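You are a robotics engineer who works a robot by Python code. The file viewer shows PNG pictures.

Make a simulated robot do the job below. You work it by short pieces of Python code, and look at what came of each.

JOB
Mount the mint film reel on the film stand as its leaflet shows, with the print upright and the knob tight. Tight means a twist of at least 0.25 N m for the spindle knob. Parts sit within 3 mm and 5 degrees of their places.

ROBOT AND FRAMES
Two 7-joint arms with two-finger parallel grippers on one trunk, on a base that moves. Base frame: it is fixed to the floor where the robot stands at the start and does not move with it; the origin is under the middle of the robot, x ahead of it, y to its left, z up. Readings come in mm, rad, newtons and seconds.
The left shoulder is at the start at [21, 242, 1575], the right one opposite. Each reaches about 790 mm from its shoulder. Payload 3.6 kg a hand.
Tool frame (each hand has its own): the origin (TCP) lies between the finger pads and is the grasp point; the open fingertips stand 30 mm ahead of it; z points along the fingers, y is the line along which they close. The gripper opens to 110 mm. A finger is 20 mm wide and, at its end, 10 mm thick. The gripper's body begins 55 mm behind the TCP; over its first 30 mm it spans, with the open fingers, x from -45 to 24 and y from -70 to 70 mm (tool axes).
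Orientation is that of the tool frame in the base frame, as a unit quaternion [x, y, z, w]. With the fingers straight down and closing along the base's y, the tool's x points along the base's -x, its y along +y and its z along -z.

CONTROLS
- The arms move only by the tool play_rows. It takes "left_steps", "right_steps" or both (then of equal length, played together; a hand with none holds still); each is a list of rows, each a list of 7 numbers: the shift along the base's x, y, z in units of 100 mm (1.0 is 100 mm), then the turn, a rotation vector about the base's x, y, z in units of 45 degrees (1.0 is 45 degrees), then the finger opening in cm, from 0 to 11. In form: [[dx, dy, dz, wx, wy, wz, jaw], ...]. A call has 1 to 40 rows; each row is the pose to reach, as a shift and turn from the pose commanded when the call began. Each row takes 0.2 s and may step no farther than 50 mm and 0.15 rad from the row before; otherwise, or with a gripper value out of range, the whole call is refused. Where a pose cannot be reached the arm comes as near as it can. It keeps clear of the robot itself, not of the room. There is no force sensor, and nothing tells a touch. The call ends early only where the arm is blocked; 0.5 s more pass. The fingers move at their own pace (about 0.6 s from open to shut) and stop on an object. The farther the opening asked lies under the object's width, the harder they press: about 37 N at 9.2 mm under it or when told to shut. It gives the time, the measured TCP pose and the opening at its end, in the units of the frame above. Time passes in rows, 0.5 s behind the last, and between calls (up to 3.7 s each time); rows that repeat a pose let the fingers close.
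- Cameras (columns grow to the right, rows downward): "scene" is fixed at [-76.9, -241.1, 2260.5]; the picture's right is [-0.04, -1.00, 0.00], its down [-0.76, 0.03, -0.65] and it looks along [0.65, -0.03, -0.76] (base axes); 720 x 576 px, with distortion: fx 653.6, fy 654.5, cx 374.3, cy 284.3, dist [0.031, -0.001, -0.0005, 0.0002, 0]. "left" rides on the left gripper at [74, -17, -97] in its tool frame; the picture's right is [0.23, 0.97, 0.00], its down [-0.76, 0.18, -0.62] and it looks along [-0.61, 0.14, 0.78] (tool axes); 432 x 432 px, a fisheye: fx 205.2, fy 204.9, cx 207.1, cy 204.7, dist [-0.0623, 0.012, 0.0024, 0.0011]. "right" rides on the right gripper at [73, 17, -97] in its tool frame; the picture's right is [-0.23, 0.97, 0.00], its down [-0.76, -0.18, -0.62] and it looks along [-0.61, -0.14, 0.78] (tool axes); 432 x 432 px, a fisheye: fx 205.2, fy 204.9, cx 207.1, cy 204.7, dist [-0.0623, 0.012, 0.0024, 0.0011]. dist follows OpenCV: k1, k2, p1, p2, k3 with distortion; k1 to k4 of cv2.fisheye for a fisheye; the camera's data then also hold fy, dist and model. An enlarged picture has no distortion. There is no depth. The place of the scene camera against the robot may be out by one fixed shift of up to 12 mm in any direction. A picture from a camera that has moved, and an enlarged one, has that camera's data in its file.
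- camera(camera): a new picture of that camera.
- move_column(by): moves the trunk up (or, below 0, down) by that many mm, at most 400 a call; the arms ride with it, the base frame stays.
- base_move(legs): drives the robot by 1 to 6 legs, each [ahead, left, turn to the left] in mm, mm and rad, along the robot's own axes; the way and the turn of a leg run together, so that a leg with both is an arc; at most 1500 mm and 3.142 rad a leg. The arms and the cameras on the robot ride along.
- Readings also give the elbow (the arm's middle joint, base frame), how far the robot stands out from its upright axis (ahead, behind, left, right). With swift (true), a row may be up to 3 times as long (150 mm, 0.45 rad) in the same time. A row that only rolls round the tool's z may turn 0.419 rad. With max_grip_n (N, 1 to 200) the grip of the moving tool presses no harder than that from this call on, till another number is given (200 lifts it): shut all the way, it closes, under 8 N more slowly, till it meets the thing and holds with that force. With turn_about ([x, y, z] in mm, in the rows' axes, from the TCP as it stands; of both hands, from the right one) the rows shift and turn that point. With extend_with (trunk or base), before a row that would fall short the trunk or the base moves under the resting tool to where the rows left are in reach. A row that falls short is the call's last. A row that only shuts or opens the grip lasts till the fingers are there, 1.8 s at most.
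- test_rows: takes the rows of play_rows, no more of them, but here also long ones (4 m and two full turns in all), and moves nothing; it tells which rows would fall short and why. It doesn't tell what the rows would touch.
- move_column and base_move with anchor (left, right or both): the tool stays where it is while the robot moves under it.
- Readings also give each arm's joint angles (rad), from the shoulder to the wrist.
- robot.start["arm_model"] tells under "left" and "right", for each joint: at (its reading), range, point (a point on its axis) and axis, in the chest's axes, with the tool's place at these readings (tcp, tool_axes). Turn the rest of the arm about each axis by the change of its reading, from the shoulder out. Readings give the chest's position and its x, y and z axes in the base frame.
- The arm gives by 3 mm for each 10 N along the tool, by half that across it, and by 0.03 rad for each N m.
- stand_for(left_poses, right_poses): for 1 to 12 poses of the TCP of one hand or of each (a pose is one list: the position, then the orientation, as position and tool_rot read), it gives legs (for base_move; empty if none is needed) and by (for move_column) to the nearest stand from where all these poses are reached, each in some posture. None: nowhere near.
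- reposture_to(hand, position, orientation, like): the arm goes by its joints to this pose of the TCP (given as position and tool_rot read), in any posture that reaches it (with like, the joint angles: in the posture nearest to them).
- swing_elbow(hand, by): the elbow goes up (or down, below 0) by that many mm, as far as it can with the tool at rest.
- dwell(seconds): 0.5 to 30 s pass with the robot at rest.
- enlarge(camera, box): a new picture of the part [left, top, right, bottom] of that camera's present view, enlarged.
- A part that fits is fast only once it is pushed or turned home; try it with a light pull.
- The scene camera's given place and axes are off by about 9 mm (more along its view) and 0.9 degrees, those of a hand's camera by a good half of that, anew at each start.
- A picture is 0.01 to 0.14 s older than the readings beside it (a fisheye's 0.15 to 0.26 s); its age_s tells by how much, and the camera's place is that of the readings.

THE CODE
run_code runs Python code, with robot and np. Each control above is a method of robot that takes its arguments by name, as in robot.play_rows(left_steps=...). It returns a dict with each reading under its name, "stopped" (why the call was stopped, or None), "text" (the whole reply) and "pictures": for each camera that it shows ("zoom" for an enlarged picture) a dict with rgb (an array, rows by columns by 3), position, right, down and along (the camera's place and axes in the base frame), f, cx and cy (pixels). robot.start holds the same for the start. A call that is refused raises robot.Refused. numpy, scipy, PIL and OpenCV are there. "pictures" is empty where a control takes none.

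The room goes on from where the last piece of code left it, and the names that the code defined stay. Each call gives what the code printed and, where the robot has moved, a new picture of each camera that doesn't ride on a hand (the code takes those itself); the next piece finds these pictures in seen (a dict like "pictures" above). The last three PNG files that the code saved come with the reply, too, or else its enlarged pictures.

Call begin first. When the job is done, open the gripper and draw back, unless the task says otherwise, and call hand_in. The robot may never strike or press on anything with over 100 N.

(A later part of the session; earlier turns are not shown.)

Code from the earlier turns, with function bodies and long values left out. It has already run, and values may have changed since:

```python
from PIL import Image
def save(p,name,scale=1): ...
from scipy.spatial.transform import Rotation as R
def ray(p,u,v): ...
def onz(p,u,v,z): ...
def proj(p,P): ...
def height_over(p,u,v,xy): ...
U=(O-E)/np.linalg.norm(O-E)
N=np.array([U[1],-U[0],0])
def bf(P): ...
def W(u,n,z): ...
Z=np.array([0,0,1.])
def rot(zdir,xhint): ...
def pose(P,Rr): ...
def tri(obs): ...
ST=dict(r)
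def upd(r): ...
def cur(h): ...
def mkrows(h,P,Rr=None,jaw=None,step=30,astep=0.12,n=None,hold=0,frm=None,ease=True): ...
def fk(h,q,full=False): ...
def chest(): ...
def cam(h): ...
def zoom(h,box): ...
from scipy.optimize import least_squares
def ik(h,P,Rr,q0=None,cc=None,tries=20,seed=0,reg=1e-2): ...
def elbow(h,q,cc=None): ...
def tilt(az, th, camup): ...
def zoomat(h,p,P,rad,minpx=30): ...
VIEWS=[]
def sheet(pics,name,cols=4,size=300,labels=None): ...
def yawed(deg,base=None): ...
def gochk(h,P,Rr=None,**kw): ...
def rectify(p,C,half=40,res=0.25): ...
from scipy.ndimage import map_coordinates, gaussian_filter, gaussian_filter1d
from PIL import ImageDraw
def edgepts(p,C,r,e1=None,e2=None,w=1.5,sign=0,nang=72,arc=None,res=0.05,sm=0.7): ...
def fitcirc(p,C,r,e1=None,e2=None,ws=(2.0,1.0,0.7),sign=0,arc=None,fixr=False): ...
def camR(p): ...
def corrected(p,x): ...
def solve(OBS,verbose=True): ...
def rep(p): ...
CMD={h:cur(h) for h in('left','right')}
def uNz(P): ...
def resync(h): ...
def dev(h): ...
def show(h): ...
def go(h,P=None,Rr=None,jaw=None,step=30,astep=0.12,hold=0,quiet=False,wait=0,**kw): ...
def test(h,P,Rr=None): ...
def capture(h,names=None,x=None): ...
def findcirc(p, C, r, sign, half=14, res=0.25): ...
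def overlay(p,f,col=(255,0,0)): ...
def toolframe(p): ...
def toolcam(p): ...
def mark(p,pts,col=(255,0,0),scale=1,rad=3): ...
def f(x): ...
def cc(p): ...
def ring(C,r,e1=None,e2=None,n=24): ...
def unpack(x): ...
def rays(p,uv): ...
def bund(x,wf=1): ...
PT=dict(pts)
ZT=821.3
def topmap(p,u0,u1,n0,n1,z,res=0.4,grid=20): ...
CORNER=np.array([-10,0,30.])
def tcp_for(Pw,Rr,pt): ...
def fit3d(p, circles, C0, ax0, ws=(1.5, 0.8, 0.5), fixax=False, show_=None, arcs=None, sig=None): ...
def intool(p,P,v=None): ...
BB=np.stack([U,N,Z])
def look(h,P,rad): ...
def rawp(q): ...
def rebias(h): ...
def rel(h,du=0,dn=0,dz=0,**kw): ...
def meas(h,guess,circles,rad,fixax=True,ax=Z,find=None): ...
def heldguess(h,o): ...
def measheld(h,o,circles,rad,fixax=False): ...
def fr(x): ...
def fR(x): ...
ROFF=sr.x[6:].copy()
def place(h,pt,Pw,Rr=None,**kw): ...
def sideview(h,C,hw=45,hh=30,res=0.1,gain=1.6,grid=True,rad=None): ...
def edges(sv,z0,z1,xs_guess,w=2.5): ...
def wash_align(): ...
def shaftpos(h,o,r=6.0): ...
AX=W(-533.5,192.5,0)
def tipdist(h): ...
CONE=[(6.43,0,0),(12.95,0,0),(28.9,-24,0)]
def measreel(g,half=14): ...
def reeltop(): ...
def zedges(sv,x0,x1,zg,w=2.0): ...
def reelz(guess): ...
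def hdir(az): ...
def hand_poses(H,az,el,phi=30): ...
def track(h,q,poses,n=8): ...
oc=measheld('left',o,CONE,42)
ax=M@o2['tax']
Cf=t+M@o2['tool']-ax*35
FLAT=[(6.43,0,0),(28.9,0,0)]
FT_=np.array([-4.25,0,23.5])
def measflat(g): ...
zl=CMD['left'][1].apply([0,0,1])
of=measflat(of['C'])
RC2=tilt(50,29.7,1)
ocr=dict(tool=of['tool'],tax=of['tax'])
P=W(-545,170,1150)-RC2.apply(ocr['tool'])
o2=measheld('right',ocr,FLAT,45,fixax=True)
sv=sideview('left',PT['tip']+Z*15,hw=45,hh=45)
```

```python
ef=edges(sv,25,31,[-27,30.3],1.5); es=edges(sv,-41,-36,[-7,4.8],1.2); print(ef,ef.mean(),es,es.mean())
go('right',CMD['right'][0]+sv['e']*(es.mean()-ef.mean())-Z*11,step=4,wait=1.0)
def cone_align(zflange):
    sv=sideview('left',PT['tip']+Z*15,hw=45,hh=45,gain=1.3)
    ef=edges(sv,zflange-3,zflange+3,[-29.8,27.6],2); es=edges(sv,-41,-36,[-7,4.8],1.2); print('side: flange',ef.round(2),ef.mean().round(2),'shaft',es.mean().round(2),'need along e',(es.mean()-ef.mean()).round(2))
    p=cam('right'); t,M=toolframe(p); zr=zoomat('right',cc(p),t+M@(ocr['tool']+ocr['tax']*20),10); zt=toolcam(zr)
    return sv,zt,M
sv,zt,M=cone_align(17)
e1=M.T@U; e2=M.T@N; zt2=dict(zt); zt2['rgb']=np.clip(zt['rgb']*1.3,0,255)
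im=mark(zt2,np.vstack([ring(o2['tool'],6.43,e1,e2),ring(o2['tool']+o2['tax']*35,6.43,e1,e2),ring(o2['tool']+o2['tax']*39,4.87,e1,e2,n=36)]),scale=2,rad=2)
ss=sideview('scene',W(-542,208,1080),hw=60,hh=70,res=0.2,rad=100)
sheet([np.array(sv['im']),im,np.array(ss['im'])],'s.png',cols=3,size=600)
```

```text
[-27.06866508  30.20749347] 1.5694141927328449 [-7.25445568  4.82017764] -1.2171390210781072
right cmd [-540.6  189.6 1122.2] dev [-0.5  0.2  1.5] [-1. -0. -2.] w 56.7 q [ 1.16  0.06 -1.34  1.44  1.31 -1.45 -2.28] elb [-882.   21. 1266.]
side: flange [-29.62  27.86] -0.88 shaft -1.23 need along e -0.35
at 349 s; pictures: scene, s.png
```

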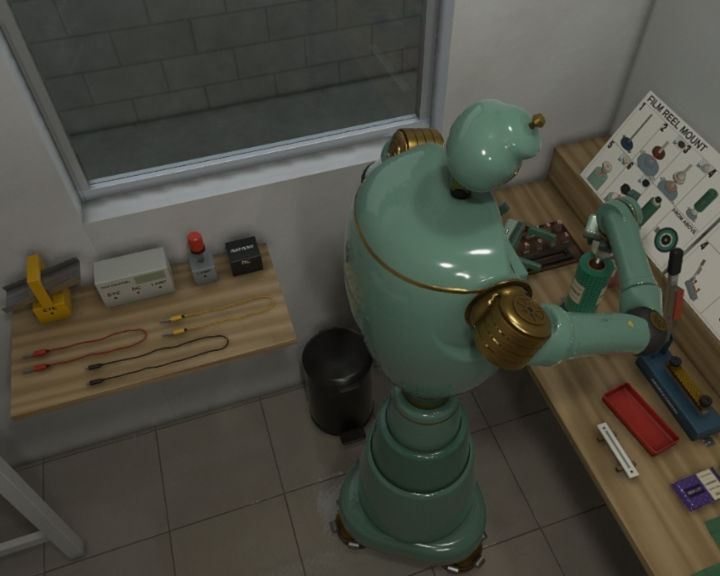

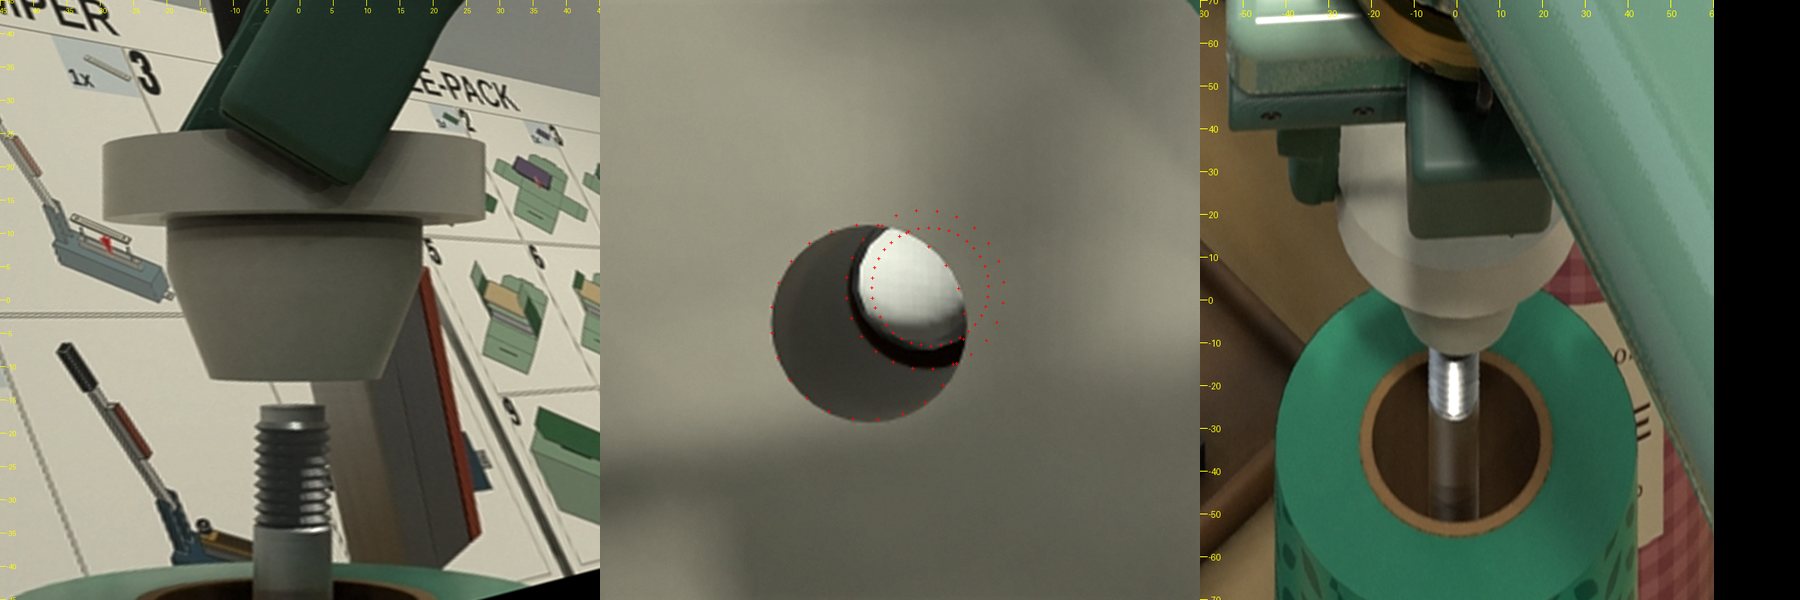

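```python
def bore_offset(zt,M,gap,guess=(0,0)):
    e1=M.T@U; e2=M.T@N; Cb=o2['tool']+o2['tax']*35; Ct=o2['tool']+o2['tax']*(35+gap)
    # visible arc lies toward the picture's lower left
    a=[np.degrees(k) for k in np.linspace(0,2*np.pi,72,endpoint=False) if np.linalg.norm(proj(zt,Ct+4.87*(np.cos(k)*e1+np.sin(k)*e2))[0]-proj(zt,o2['tool'])[0])<0.8*np.linalg.norm(proj(zt,o2['tool']+6.43*e1)[0]-proj(zt,o2['tool'])[0])]
    m=np.degrees(np.angle(np.mean(np.exp(1j*np.radians(a)))))
    ft=fitcirc(zt,Ct+e1*guess[0]+e2*guess[1],4.87,e1,e2,ws=(0.9,0.5,0.3),arc=(m-65,m+65),fixr=True,sign=-1)
    fb=fitcirc(zt,Cb,6.43,e1,e2,ws=(0.5,0.3),arc=(m-50,m+50),fixr=True,sign=1)
    dt=ft['C']-Ct; db=fb['C']-Cb
    print('tip',(dt@e1).round(2),(dt@e2).round(2),ft['n'],'bore exit',(db@e1).round(2),(db@e2).round(2),fb['n'])
    return np.array([(dt-db)@e1,(dt-db)@e2]),overlay(dict(rgb=overlay(zt,ft)),fb,(0,255,0))
need,im=bore_offset(zt,M,3.8,(0.7,-0.6)); print(need,'along side e',need@(BB@sv['e'])[:2])
f1=edges(ss,15,20,[-28],1.5); f2=edges(ss,-50,-35,[-6.8,5.2],1.5); f3=edges(ss,-36,-28,[-23,22.3],1.2); print(f1,f2,f2.mean(),f3,f3.mean())
Image.fromarray(im).resize((700,700)).save('s.png')
```

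```text
tip 1.1 -0.33 61 bore exit -0.03 0.15 72
[ 1.12673205 -0.47908005] along side e -0.3532968908690646
[-27.71441345] [-6.68979954  5.19999902] -0.7449002613746272 [-22.72055527  22.29711588] -0.21171969687750547
at 349 s; pictures: s.png
```

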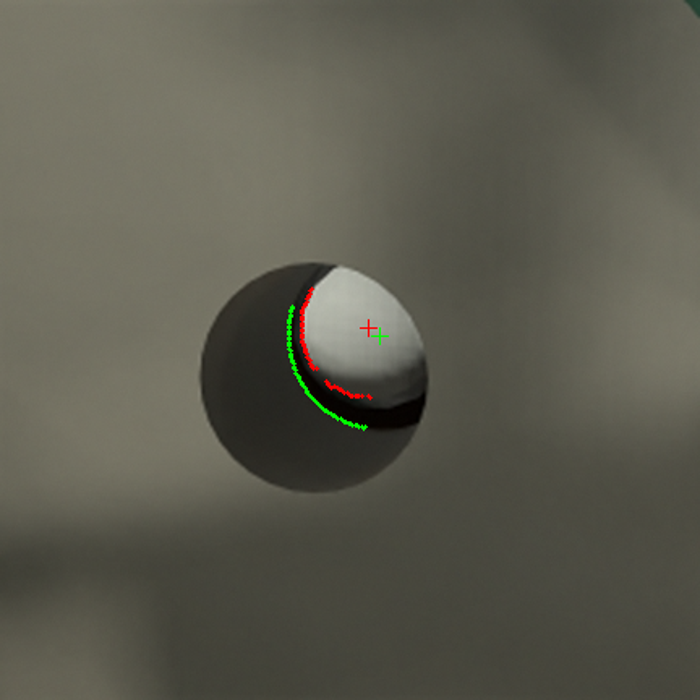

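```python
rel('right',1.2,-0.55,-2,step=2,wait=0.8)
sv,zt,M=cone_align(15); need,im=bore_offset(zt,M,1.8); print(need)
ims=[np.array(sv['im']),im]
if np.abs(need).max()<0.7:
    rel('right',need[0]*0.7,need[1]*0.7,0,wait=0.5,quiet=True)
    rel('right',0,0,-9,step=1.5,wait=0.6)
    o3=measheld('right',ocr,FLAT,45,fixax=True); sv=sideview('left',PT['tip']+Z*5,hw=45,hh=45,gain=1.3); ims+=[np.array(sv['im']),o3['ims'][0]]
sheet(ims,'s.png',cols=2,size=600)
```

```text
right cmd [-539.4  189.1 1120.2] dev [-1.5 -0.2 -0.5] [-0. -0. -4.] w 56.7 q [ 1.16  0.06 -1.34  1.43  1.31 -1.44 -2.29] elb [-881.   20. 1264.]
side: flange [-30.06  27.55] -1.25 shaft -1.23 need along e 0.02
tip 0.39 -0.21 72 bore exit -0.04 0.14 72
[ 0.43528271 -0.34335442]
right cmd [-539.1  188.8 1111.2] dev [ 0.2 -0.2  1.5] [-1. -0. -2.] w 56.7 q [ 1.14  0.06 -1.35  1.42  1.29 -1.42 -2.3 ] elb [-878.   20. 1259.]
held: tool [-3.840e+00 -1.000e-02  2.346e+01] [-0.4955  0.0028  0.8686] world ax [-0.003   0.0014 -0.9999] 133 / 140 0.041 at [-535.2  193.5 1090.6]
at 353 s; pictures: scene, s.png
```

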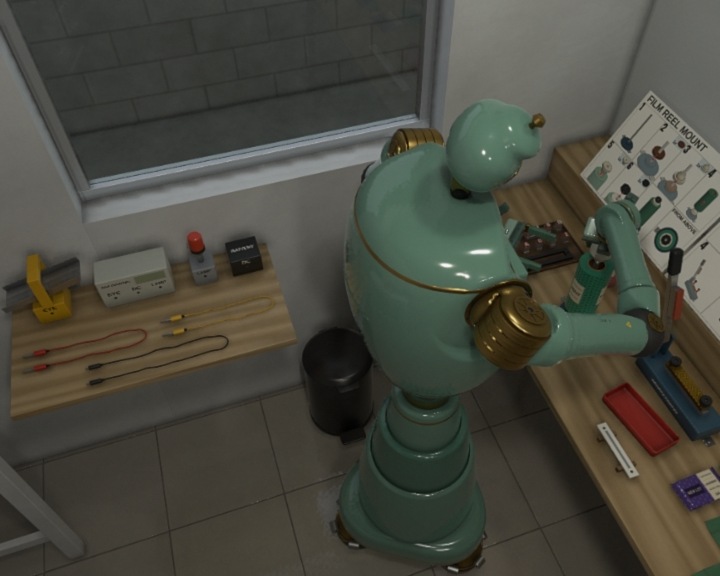

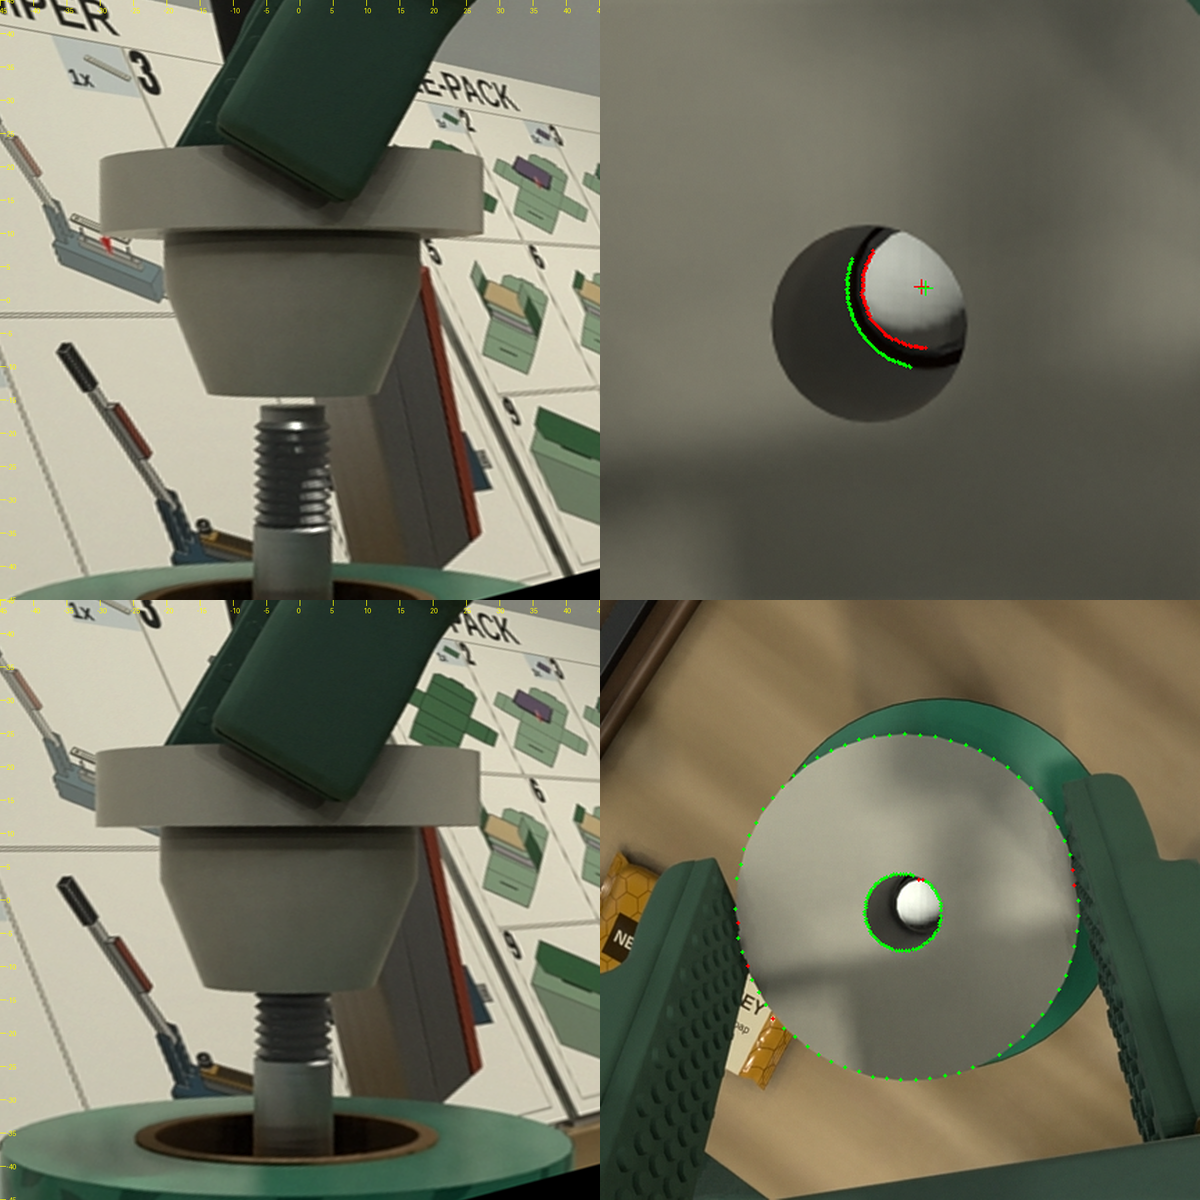

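```python
go('right',CMD['right'][0]+sv['e']*0.3-Z*20,step=2.5,wait=0.6); o3=measheld('right',ocr,FLAT,45,fixax=True)
assert np.linalg.norm(o3['tool']-ocr['tool'])<1
sv=sideview('left',PT['tip']+Z*-10,hw=48,hh=35,gain=1.3); ims=[np.array(sv['im'])]
rel('right',0,0,-22.5,step=2,wait=0.6); o3=measheld('right',ocr,FLAT,45,fixax=True)
sv=sideview('left',PT['tip']+Z*-10,hw=48,hh=35,gain=1.3); ims+=[np.array(sv['im'])]
sheet(ims,'s.png',cols=2,size=800)
```

```text
right cmd [-539.3  188.6 1091.2] dev [0.5 0.3 1.7] [-0. -0. -4.] w 56.7 q [ 1.11  0.05 -1.36  1.39  1.25 -1.38 -2.33] elb [-879.   15. 1250.]
held: tool [-3.820e+00 -2.000e-02  2.344e+01] [-0.4955  0.0028  0.8686] world ax [-1.2e-03  5.0e-04 -1.0e+00] 125 / 131 0.04 at [-534.6  192.5 1070. ]
right cmd [-539.3  188.6 1068.7] dev [-1.4 -0.9 -0.1] [-1. -0. -2.] w 56.7 q [ 1.08  0.05 -1.38  1.35  1.2  -1.32 -2.36] elb [-879.   11. 1240.]
held: tool [-3.81 -0.   23.44] [-0.4955  0.0028  0.8686] world ax [-0.0023  0.0018 -1.    ] 91 / 110 0.047 at [-534.3  193.7 1045.7]
at 359 s; pictures: scene, s.png
```

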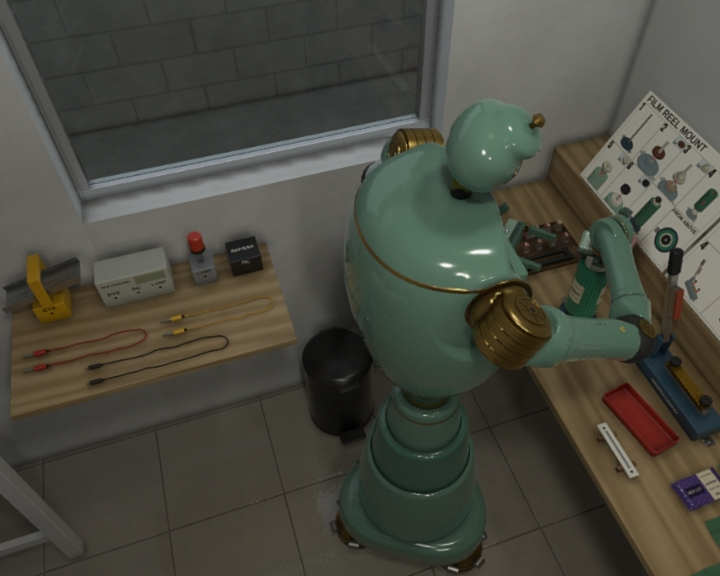

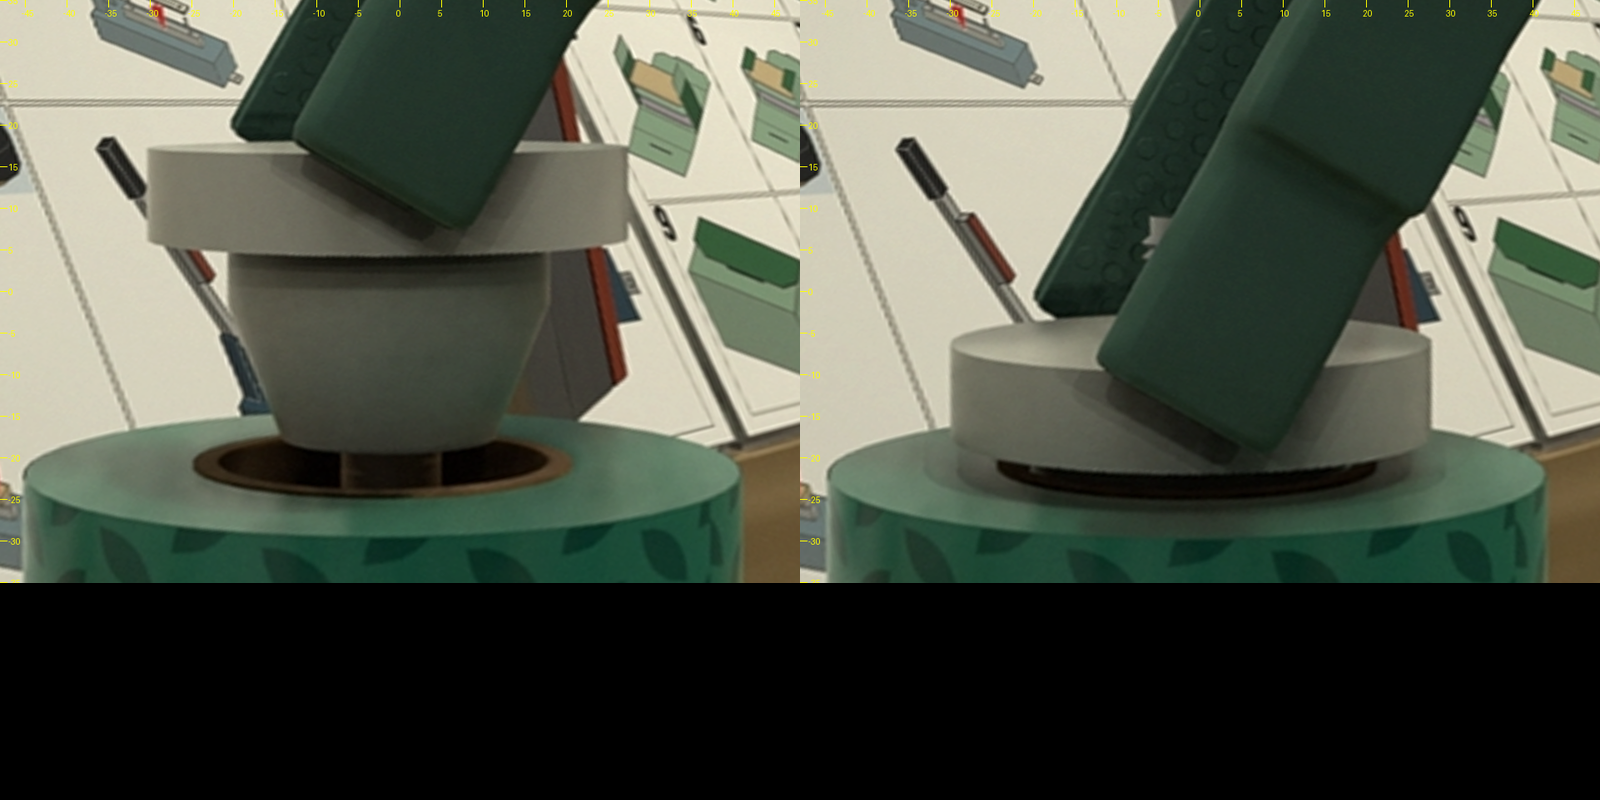

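```python
rel('right',0,0,-4.0,step=1,wait=0.6); o3=measheld('right',ocr,FLAT,45,fixax=True)
sv=sideview('left',PT['tip']+Z*-10,hw=48,hh=35,gain=1.3); ims=[np.array(sv['im'])]
go('right',jaw=7.5,hold=4,wait=0.5,quiet=True)
gochk('right',CMD['right'][0]+Z*60-hdir(50)*15,step=8,wait=0.6)
sv=sideview('left',PT['tip']+Z*-10,hw=48,hh=35,gain=1.3); ims+=[np.array(sv['im'])]
sheet(ims,'s.png',cols=2,size=800)
```

```text
right cmd [-539.3  188.6 1064.7] dev [-1.1 -0.2  1. ] [ 0.  2. -1.] w 56.7 q [ 1.07  0.05 -1.38  1.35  1.19 -1.31 -2.36] elb [-876.    6. 1239.]
held: tool [-3.81 -0.   23.42] [-0.4955  0.0028  0.8686] world ax [-9.0000e-04  1.5000e-03 -1.0001e+00] 91 / 119 0.049 at [-535.3  192.9 1044.1]
right cmd [-550.8  179.  1124.7] dev [-1.6 -1.1  0.1] [ 0.  2. -1.] w 74.7 q [ 1.16  0.11 -1.35  1.52  1.31 -1.47 -2.24] elb [-896.   21. 1265.]
at 365 s; pictures: scene, s.png
```

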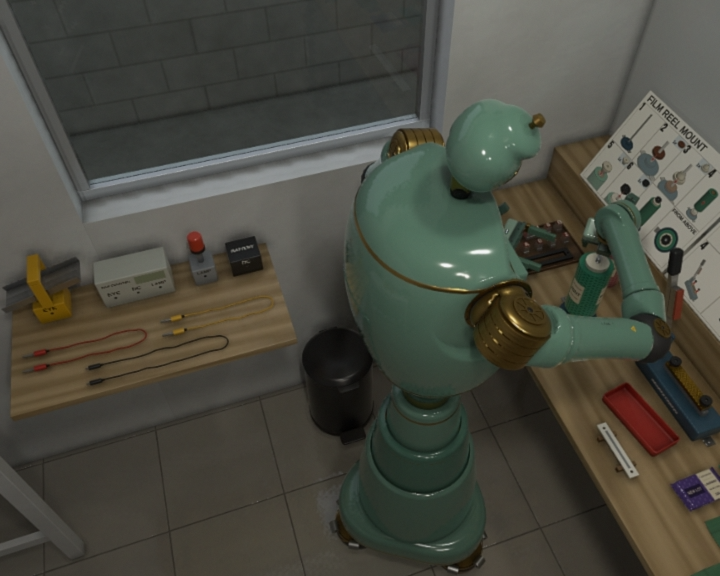

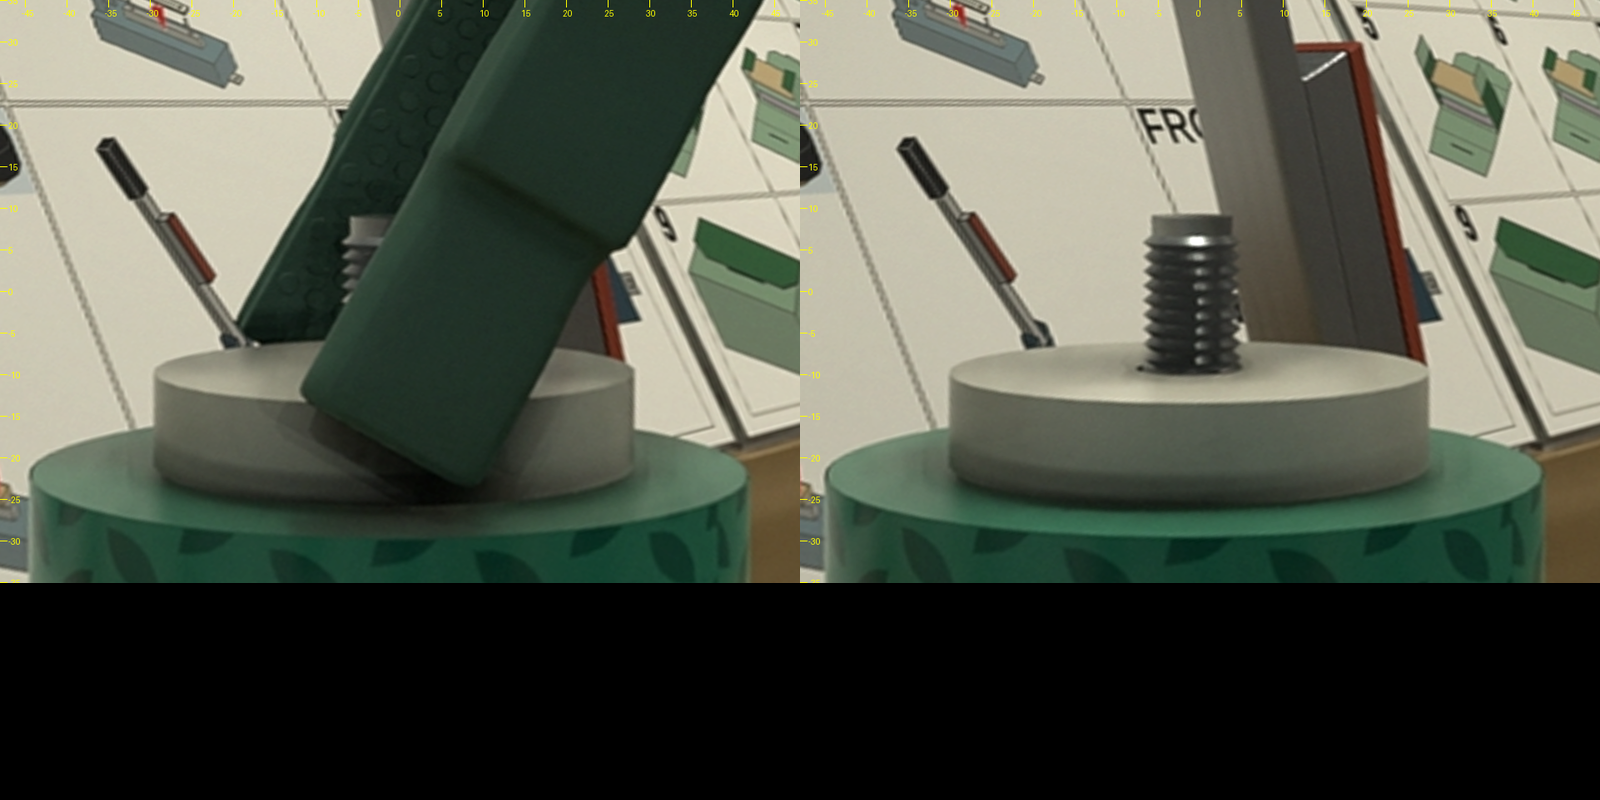

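```python
gochk('right',W(-680,120,1110),tilt(60,55,1),step=15,astep=0.08,jaw=11,quiet=True)
gochk('right',W(-700,140,1005),tilt(80,90,1),step=15,astep=0.08)
gochk('left',W(-330,70,1020),tilt(-10,60,1),step=20,quiet=True)
KN=W(-47,55,ZT+24)
place('left',CORNER,KN+Z*55-hdir(45)*35,tilt(45,45,1),step=20,jaw=7,wait=1.2)
p=cam('left'); zr=zoomat('left',cc(p),KN,32); K1=cc(zr)
pr=cam('right'); zr2=zoomat('right',cc(pr),KN-Z*10,45)
def bright(p,g=3): return np.clip(255*(np.asarray(p['rgb'])/255.*g)**0.8,0,255)
sheet([p,bright(K1),bright(zr2,2)],'s.png',cols=3,size=560)
```

```text
right cmd [-700.  140. 1005.] dev [-1.7 -2.2 -0.8] [-2. -2. -2.] w 109.8 q [ 0.91  0.54 -1.8   1.16  0.14  1.02 -2.9 ] elb [-1029.   -50.  1207.]
left cmd [-81.7  20.3 928.6] dev [-0.3  1.  -0.5] [-4. -1. -5.] w 70.0 q [-0.41  0.55  0.26  1.69  0.25 -0.92 -1.97] elb [-236. -350. 1140.]
at 377 s; pictures: scene, s.png
```

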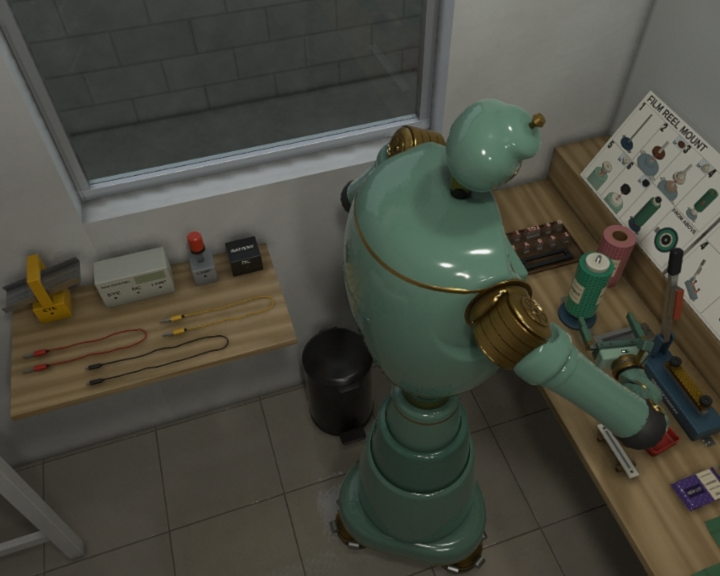

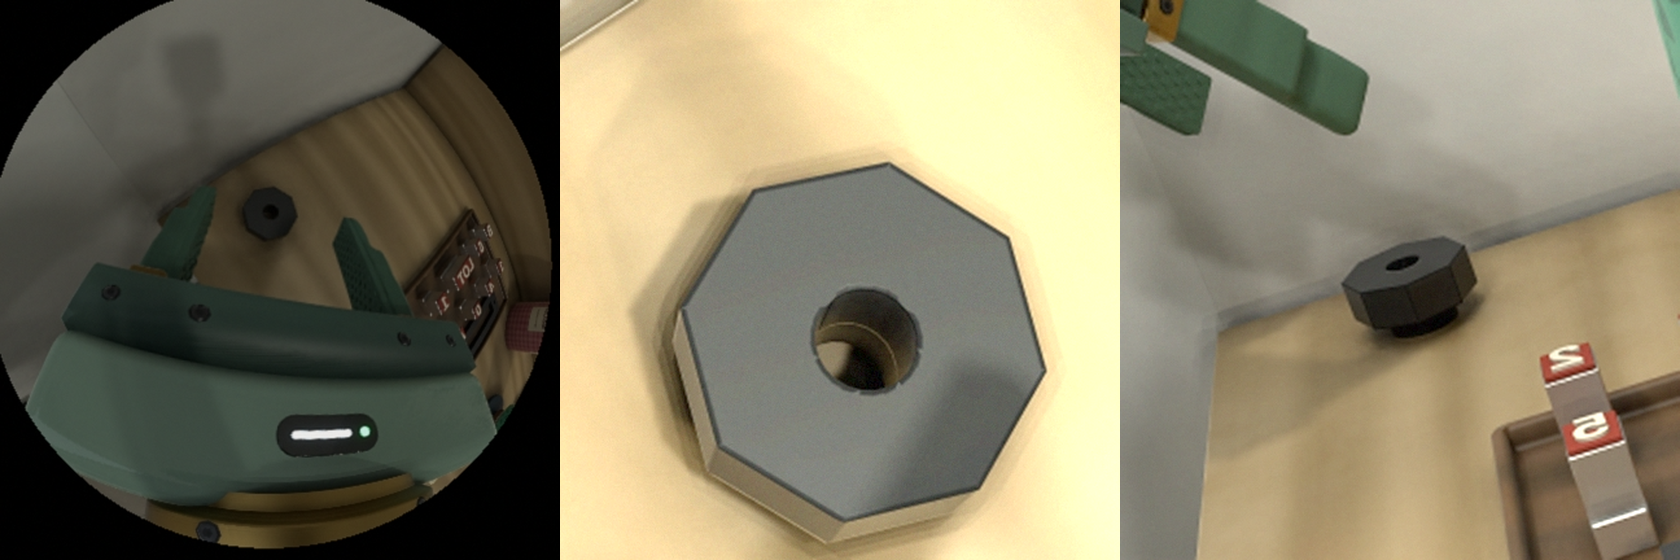

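```python
k=432/560
cor=(np.array([(329,162),(449,238),(486,371),(420,489),(283,521),(158,446),(122,310),(193,190)])+.5)*k-.5
p18=cc(VIEWS[18]['z']['knob']); 
hole=(np.array([306,341])+.5)*k-.5
X,res=tri([(K1,*hole),(cc(zr2),282*k,263*k)]); print(uNz(X-0*ROFF),res)
X2,res=tri([(K1,*hole),(p18,(1054-920)*432/230,(362-230)*432/230)]); print(uNz(X2),res)
for z in (841,843,845,847):
    Pc=np.array([onz(K1,u,v,z) for u,v in cor]); c=Pc.mean(0); d=Pc-c
    ang=np.degrees(np.arctan2(d@U,d@N))%45
    print(z,uNz(c),np.linalg.norm(d,axis=1).mean().round(2),ang.round(1))
# side profile from the right camera
svk=sideview('right',onz(K1,*hole,844)+ROFF-Z*10,hw=35,hh=30,res=0.1,gain=2.5); svk['im'].save('s.png'); print(uNz(svk['zc']['position']))
```

```text
[-53.   54.7 845.3] [0.4 0.4]
[-52.2  55.8 842.7] [0.8 0.8]
841 [-52.4  55.8 841. ] 22.98 [2.3 2.2 2.4 2.5 2.  2.1 3.  2.4]
843 [-52.7  55.1 843. ] 22.75 [2.3 2.2 2.4 2.5 2.  2.1 3.  2.4]
845 [-53.   54.5 845. ] 22.53 [2.3 2.2 2.4 2.5 2.  2.1 3.  2.4]
847 [-53.3  53.8 847. ] 22.3 [2.3 2.2 2.4 2.5 2.  2.1 3.  2.4]
[-804.5  141.3 1080.6]
at 377 s; pictures: s.png
```

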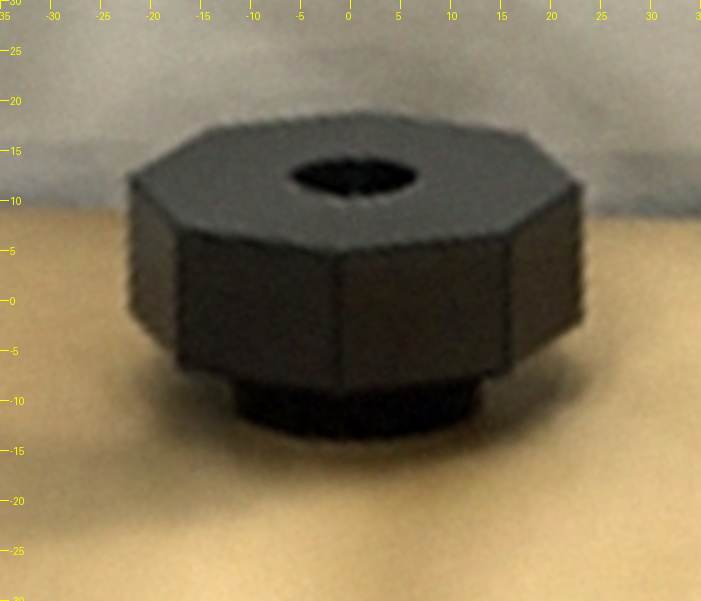

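```python
APO=21.0
def fitoct(p,C,ax,e1,ws=(2.0,1.0,0.6),fixax=True,hole=6.3):
    im=gaussian_filter(np.log(np.asarray(p['rgb']).astype(float)+6),(0.9,0.9,0))
    C=np.array(C,float); ax=np.array(ax,float)/np.linalg.norm(ax); e1=np.array(e1,float); e1-=ax*(e1@ax); e1/=np.linalg.norm(e1)
    for w in ws:
        e2=np.cross(ax,e1); E=[]; rs=np.arange(-w,w+1e-6,0.05)
        samp=[(kk,np.cos(kk*np.pi/4)*e1+np.sin(kk*np.pi/4)*e2,s_) for kk in range(8) for s_ in np.linspace(-7,7,10)]
        base=[(kk,C+n*APO+np.cross(ax,n)*s_,n) for kk,n,s_ in samp]+[(-1,C+n*hole,n) for n in [np.cos(a)*e1+np.sin(a)*e2 for a in np.linspace(0,2*np.pi,32,endpoint=False)]]
        for kk,b,n in base:
            uv=proj(p,b+rs[:,None]*n)
            if uv.min()<2 or uv[:,0].max()>im.shape[1]-3 or uv[:,1].max()>im.shape[0]-3: continue
            prof=np.stack([map_coordinates(im[...,c],[uv[:,1],uv[:,0]],order=1) for c in range(3)],1); g=np.linalg.norm(np.gradient(gaussian_filter1d(prof,1,axis=0),axis=0),axis=1)
            i=np.argmax(g)
            if 0<i<len(rs)-1 and g[i]>0.012: E.append((kk,*uv[i]))
        E=np.array(E); kk=E[:,0]; d=rays(p,E[:,1:])
        def frame(x):
            Rx=R.from_rotvec(ax*x[3]+(0 if fixax else e1*x[4]+e2*x[5])); return C+x[:3],Rx.apply(ax),Rx.apply(e1)
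        def F(x):
            c,a,f1=frame(x); f2=np.cross(a,f1); P=p['position']+d*(((c-p['position'])@a)/(d@a))[:,None]-c
            n=np.cos(kk*np.pi/4)[:,None]*f1+np.sin(kk*np.pi/4)[:,None]*f2
            return np.r_[np.where(kk<0,0.6*(np.linalg.norm(P,axis=1)-hole),(P*n).sum(1)-APO),x[4:]*0.1]
        s=least_squares(F,np.zeros(6),loss='cauchy',f_scale=0.1*w,x_scale=[1,1,1,.03,.03,.03]); C,ax,e1=frame(s.x)
    good=np.abs(s.fun[:-2])<0.15
    I=Image.fromarray(bright(p,2.2).astype('uint8')); dr=ImageDraw.Draw(I)
    for (x,y),g_ in zip(E[:,1:],good): dr.ellipse([x-1,y-1,x+1,y+1],fill=(0,255,0) if g_ else (255,0,0))
    return dict(C=C,ax=ax,e1=e1,n=int(good.sum()),of=len(good),im=np.array(I))
def azof(v): return np.degrees(np.arctan2(v@U,v@N))
def measknob(h,g,e1,ref=CORNER,ws=(2.5,1.5,0.8,0.6),rad=32):
    p=cam(h); zr=zoomat(h,cc(p),g,rad); o=fitoct(cc(zr),g,Z,e1,ws=ws); o['p']=p; o['zr']=zr
    o['tool'],o['tax']=intool(zr,o['C'],o['ax']); M=toolframe(zr)[1]; o['te1']=M.T@o['e1']; o['rel']=BB@M@(o['tool']-ref)
    o['yawerr']=(azof(o['e1'])-azof(M[:,1])+22.5)%45-22.5
    print('knob at',uNz(o['C']),'flat az',round(azof(o['e1'])%45,1),'yawerr',round(o['yawerr'],1),o['n'],'/',o['of'],'tool',o['tool'].round(2),'rel',o['rel'].round(2)); return o
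KN=W(-52.7,55.1,843); RK=tilt(69.9,45,1)
place('left',CORNER,KN+Z*14,RK,step=12,astep=0.08,jaw=5.6,wait=1.0)
o=measknob('left',KN,hdir(24.9))
sheet([o['p'],o['im']],'s.png',cols=2,size=600)
```

```text
left cmd [-66.   50.2 885.3] dev [-1.6  1.   0.5] [-1.  1. -2.] w 56.1 q [-0.04  0.31  0.31  1.35 -0.09 -1.12 -1.69] elb [-303. -254. 1095.]
knob at [-53.5  54.6 843.4] flat az 24.7 yawerr -0.1 82 / 112 tool [-18.62  -0.75  39.53] rel [  0.9   -0.45 -12.83]
at 379 s; pictures: scene, s.png
```

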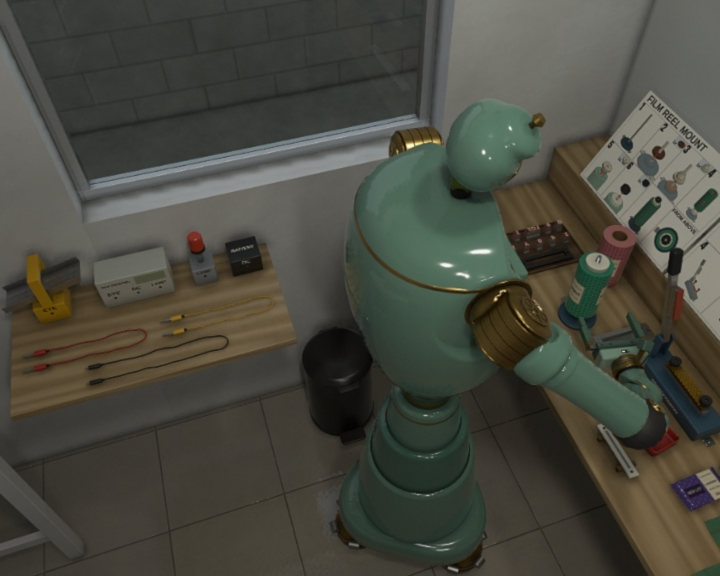

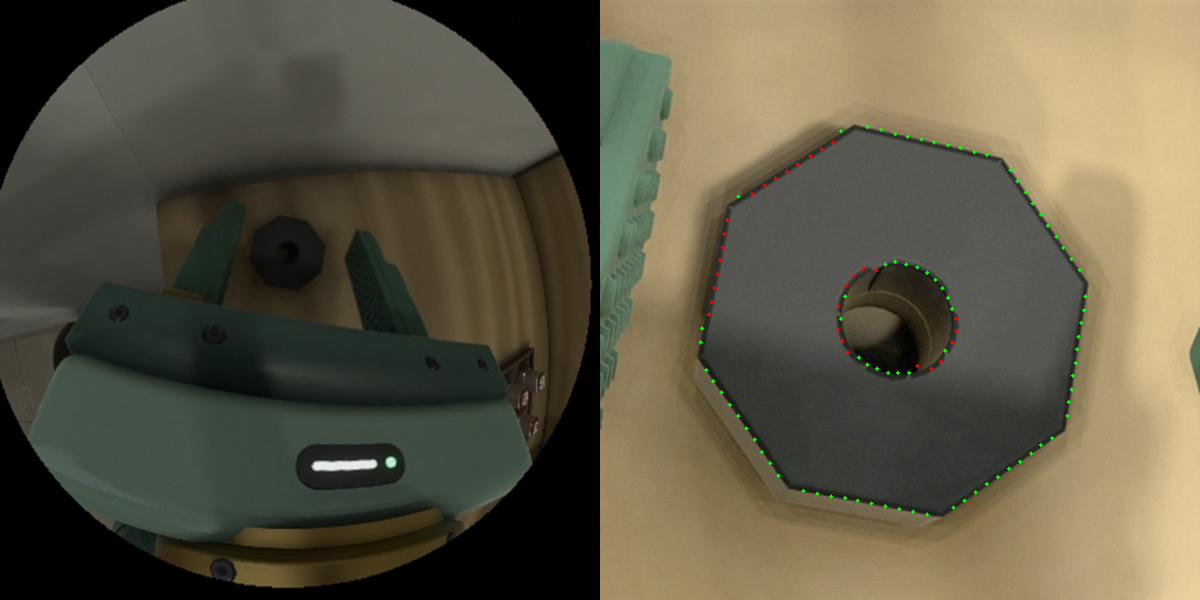

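```python
d=o['rel']; rel('left',d[0],d[1],d[2]-14.5,step=5,wait=0.6)
o=measknob('left',o['C'],o['e1']); assert o['n']>50 and 12<o['rel'][2]<17 and np.abs(o['rel'][:2]).max()<2.5
go('left',jaw=0,hold=6,max_grip_n=22,wait=0.5)
o=measknob('left',o['C'],o['e1']); zpick=CMD['left'][0][2]; ok_=o
rel('left',-8,0,40,step=8,quiet=True)
RK2=tilt(20,45,1)
P=W(-270,33,0)-RK2.apply(ok_['tool']); P[2]=zpick+40
gochk('left',P+Z*15,RK2,step=15,astep=0.08,quiet=True)
P[2]=zpick+8; gochk('left',P,RK2,step=8,wait=0.8)
t,M=CMD['left'][0],CMD['left'][1].as_matrix()
o=measknob('left',t+M@ok_['tool'],M@ok_['te1'])
svk=sideview('right',o['C']+ROFF-Z*12,hw=45,hh=35,res=0.15,gain=2.2)
sheet([o['p'],o['im'],np.array(svk['im'])],'s.png',cols=3,size=520)
```

```text
left cmd [-65.1  49.8 858. ] dev [0.1 2.  0.3] [-1.  1. -2.] w 56.1 q [-0.    0.32  0.28  1.22 -0.16 -1.01 -1.64] elb [-299. -243. 1096.]
knob at [-53.6  54.  844. ] flat az 24.7 yawerr -0.1 83 / 112 tool [-0.86 -0.3  19.29] rel [-0.99 -0.65 14.03]
left cmd [-65.1  49.8 858. ] dev [-0.4  2.   0.8] [-1.  1. -2.] w 44.4 q [-0.    0.32  0.28  1.22 -0.16 -1.02 -1.64] elb [-299. -246. 1098.]
knob at [-53.8  53.6 843.9] flat az 24.7 yawerr -0.1 77 / 112 tool [-1.29 -0.51 19.65] rel [-0.96 -0.87 13.48]
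left cmd [-274.9   21.   866. ] dev [-0.7  0.9  0.9] [2. 0. 0.] w 44.4 q [-0.44  0.4  -0.09  1.76 -0.12 -0.73 -2.04] elb [-287. -370. 1120.]
knob at [-270.7   32.6  853.1] flat az 19.8 yawerr -0.2 81 / 112 tool [-1.33 -0.51 19.78] rel [ 0.11 -1.2  13.36]
at 391 s; pictures: scene, s.png
```

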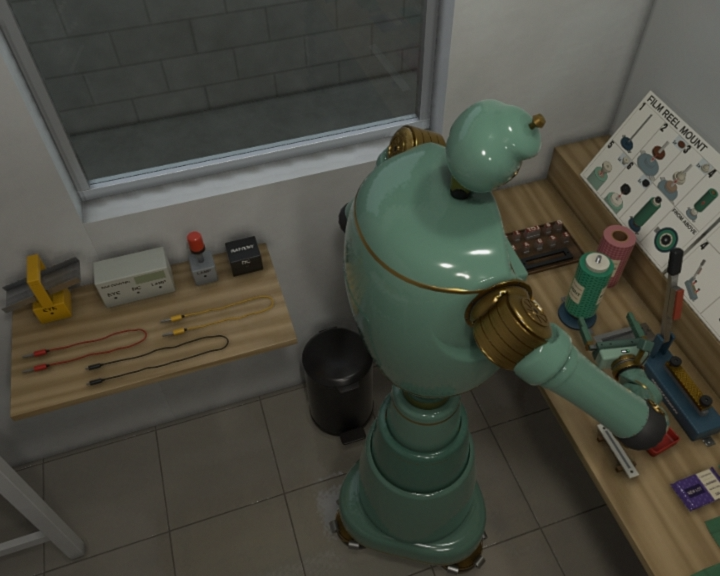

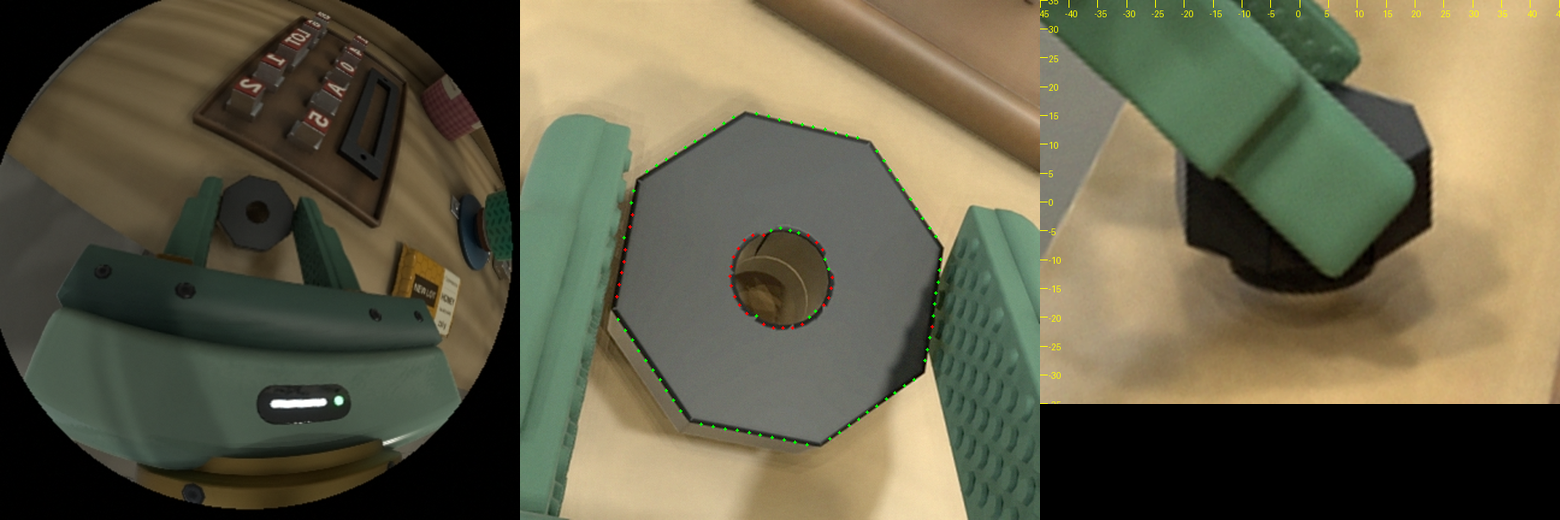

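```python
rel('left',0,0,-8.6,step=1.5,wait=0.6)
o=measknob('left',o['C']-Z*8.6,o['e1'])
go('left',jaw=6.0,hold=4,wait=0.5,quiet=True)
rel('left',0,-5,45,step=10,wait=0.8)
o=measknob('left',o['C'],o['e1']); KN=o['C'].copy(); KE=o['e1'].copy()
for az in (20,110,200,290):
    Rr_=tilt(az,0,1)
    print(az,'pick',[(round(m,2),q.round(2),elbow('left',q)) for m,q in ik('left',KN+Z*17,Rr_,tries=6)[:1]],'\n   spindle',[(round(m,2),q.round(2),elbow('left',q)) for m,q in ik('left',AX+Z*1095,Rr_,tries=6)[:2]])
sheet([o['p'],o['im']],'s.png',cols=2,size=500)
```

```text
left cmd [-274.9   21.   857.4] dev [-1.1  0.7  1.3] [-3. -1.  0.] w 44.4 q [-0.43  0.39 -0.09  1.72 -0.14 -0.7  -2.03] elb [-290. -361. 1116.]
knob at [-270.9   34.1  844.9] flat az 20.0 yawerr -0.2 82 / 112 tool [-1.22 -0.5  19.53] rel [ 0.05 -1.3  13.62]
left cmd [-274.9   16.   902.4] dev [-0.7  1.   1.7] [-3. -1.  0.] w 59.8 q [-0.5   0.43 -0.06  1.91 -0.03 -0.84 -2.04] elb [-276. -381. 1128.]
knob at [-269.4   33.7  843.4] flat az 19.9 yawerr -0.2 80 / 112 tool [-28.64   0.58  53.66] rel [  0.7    3.51 -29.91]
20 pick [(np.float64(0.6), array([-0.02,  0.22,  0.2 ,  1.54,  0.82, -1.87, -2.4 ]), array([-332., -246., 1088.]))] 
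   spindle [(np.float64(0.77), array([ 1.51,  0.42, -1.78,  1.47, -2.09,  1.57,  0.95]), array([-304.,   32., 1360.])), (np.float64(0.14), array([ 0.78,  0.13, -0.6 ,  1.47,  2.52,  2.72, -0.17]), array([-382.,  -31., 1182.]))]
110 pick [(np.float64(0.49), array([ 0.69,  1.03, -1.5 ,  1.54, -2.37,  1.02,  2.34]), array([-154., -145., 1247.]))] 
   spindle [(np.float64(0.52), array([ 1.44,  0.43, -1.69,  1.47, -2.19,  1.65,  2.49]), array([-302.,   29., 1344.])), (np.float64(0.0), array([ 0.63, -0.4 ,  0.06,  1.47,  1.43,  2.86,  0.61]), array([-526.,  -74., 1173.]))]
200 pick [(np.float64(0.33), array([ 1.18,  0.94, -2.23,  1.54,  1.37, -0.69,  1.42]), array([-168.,  -83., 1295.]))] 
   spindle [(np.float64(0.81), array([ 1.49,  0.43, -1.76,  1.47,  1.97, -1.59,  1.88]), array([-303.,   32., 1355.]))]
290 pick [(np.float64(0.3), array([ 0.35,  0.96, -1.  ,  1.54, -2.56,  1.23, -1.01]), array([-163., -183., 1210.]))] 
   spindle [(np.float64(0.15), array([ 0.78,  0.13, -0.61,  1.47,  2.53,  2.72, -1.73]), array([-381.,  -31., 1183.]))]
at 397 s; pictures: scene, s.png
```

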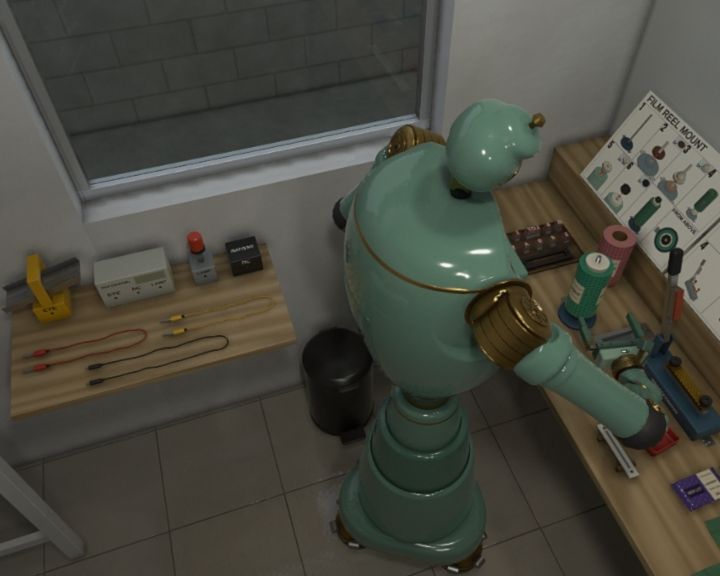

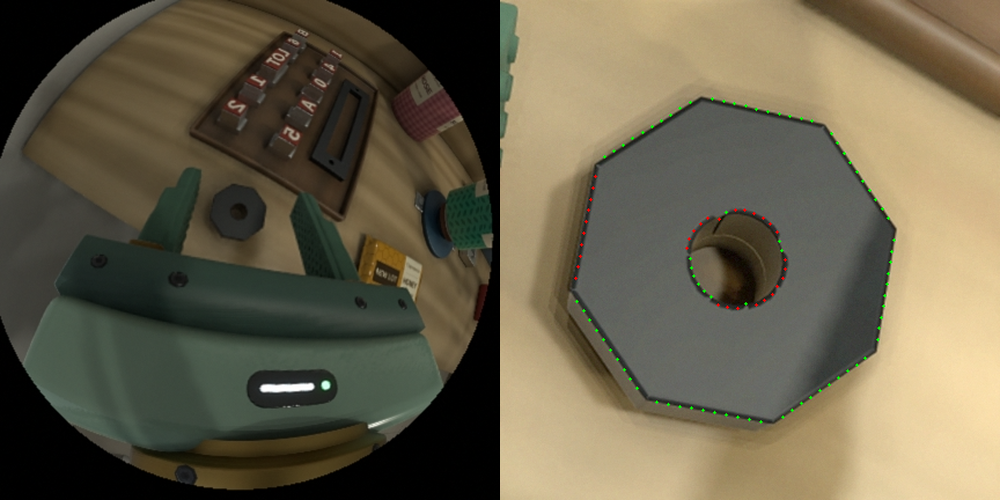

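```python
KG=np.array([0,0,17.]); RK3=tilt(19.9,0,1)
place('left',KG,KN+Z*70,RK3,step=12,astep=0.08,wait=0.5)
r=upd(robot.swing_elbow(hand='left',by=120)); show('left')
place('left',KG,KN+Z*25,RK3,step=8,wait=1.0)
o=measknob('left',KN,KE,ref=KG); assert o['n']>50
d=o['rel']; rel('left',d[0],d[1],d[2],step=4,jaw=5.6,wait=0.8)
o=measknob('left',o['C'],o['e1'],ref=KG)
svk=sideview('right',o['C']+ROFF-Z*8,hw=45,hh=35,res=0.15,gain=2.2)
sheet([o['p'],o['im'],np.array(svk['im'])],'s.png',cols=3,size=520)
```

```text
left cmd [-269.4   33.7  930.4] dev [-1.   2.   0.7] [-5. -7. -3.] w 59.8 q [-0.05  0.64 -0.11  1.78  1.26 -1.94 -1.95] elb [-224. -251. 1138.]
left cmd [-269.4   33.7  930.4] dev [-1.1  2.4  1. ] [-3. -3. -1.] w 59.8 q [ 0.43  1.13 -1.01  1.78  1.38 -1.35 -1.77] elb [-134. -186. 1250.]
left cmd [-269.4   33.7  885.4] dev [0.1 1.6 1.8] [-3. -6. -1.] w 59.8 q [ 0.39  1.03 -1.03  1.63  1.31 -1.26 -1.86] elb [-150. -183. 1228.]
knob at [-269.5   34.9  843.5] flat az 19.9 yawerr 0.1 77 / 112 tool [ 0.26 -0.17 42.22] rel [  0.12   0.35 -25.22]
left cmd [-269.3   34.   860.1] dev [-1.   2.   1.5] [-3. -6. -1.] w 55.5 q [ 0.38  0.98 -1.04  1.54  1.27 -1.21 -1.9 ] elb [-161. -181. 1213.]
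knob at [-270.2   35.5  843.4] flat az 19.7 yawerr 0.0 68 / 112 tool [ 0.46 -0.31 17.52] rel [ 0.44  0.34 -0.53]
at 407 s; pictures: scene, s.png
```

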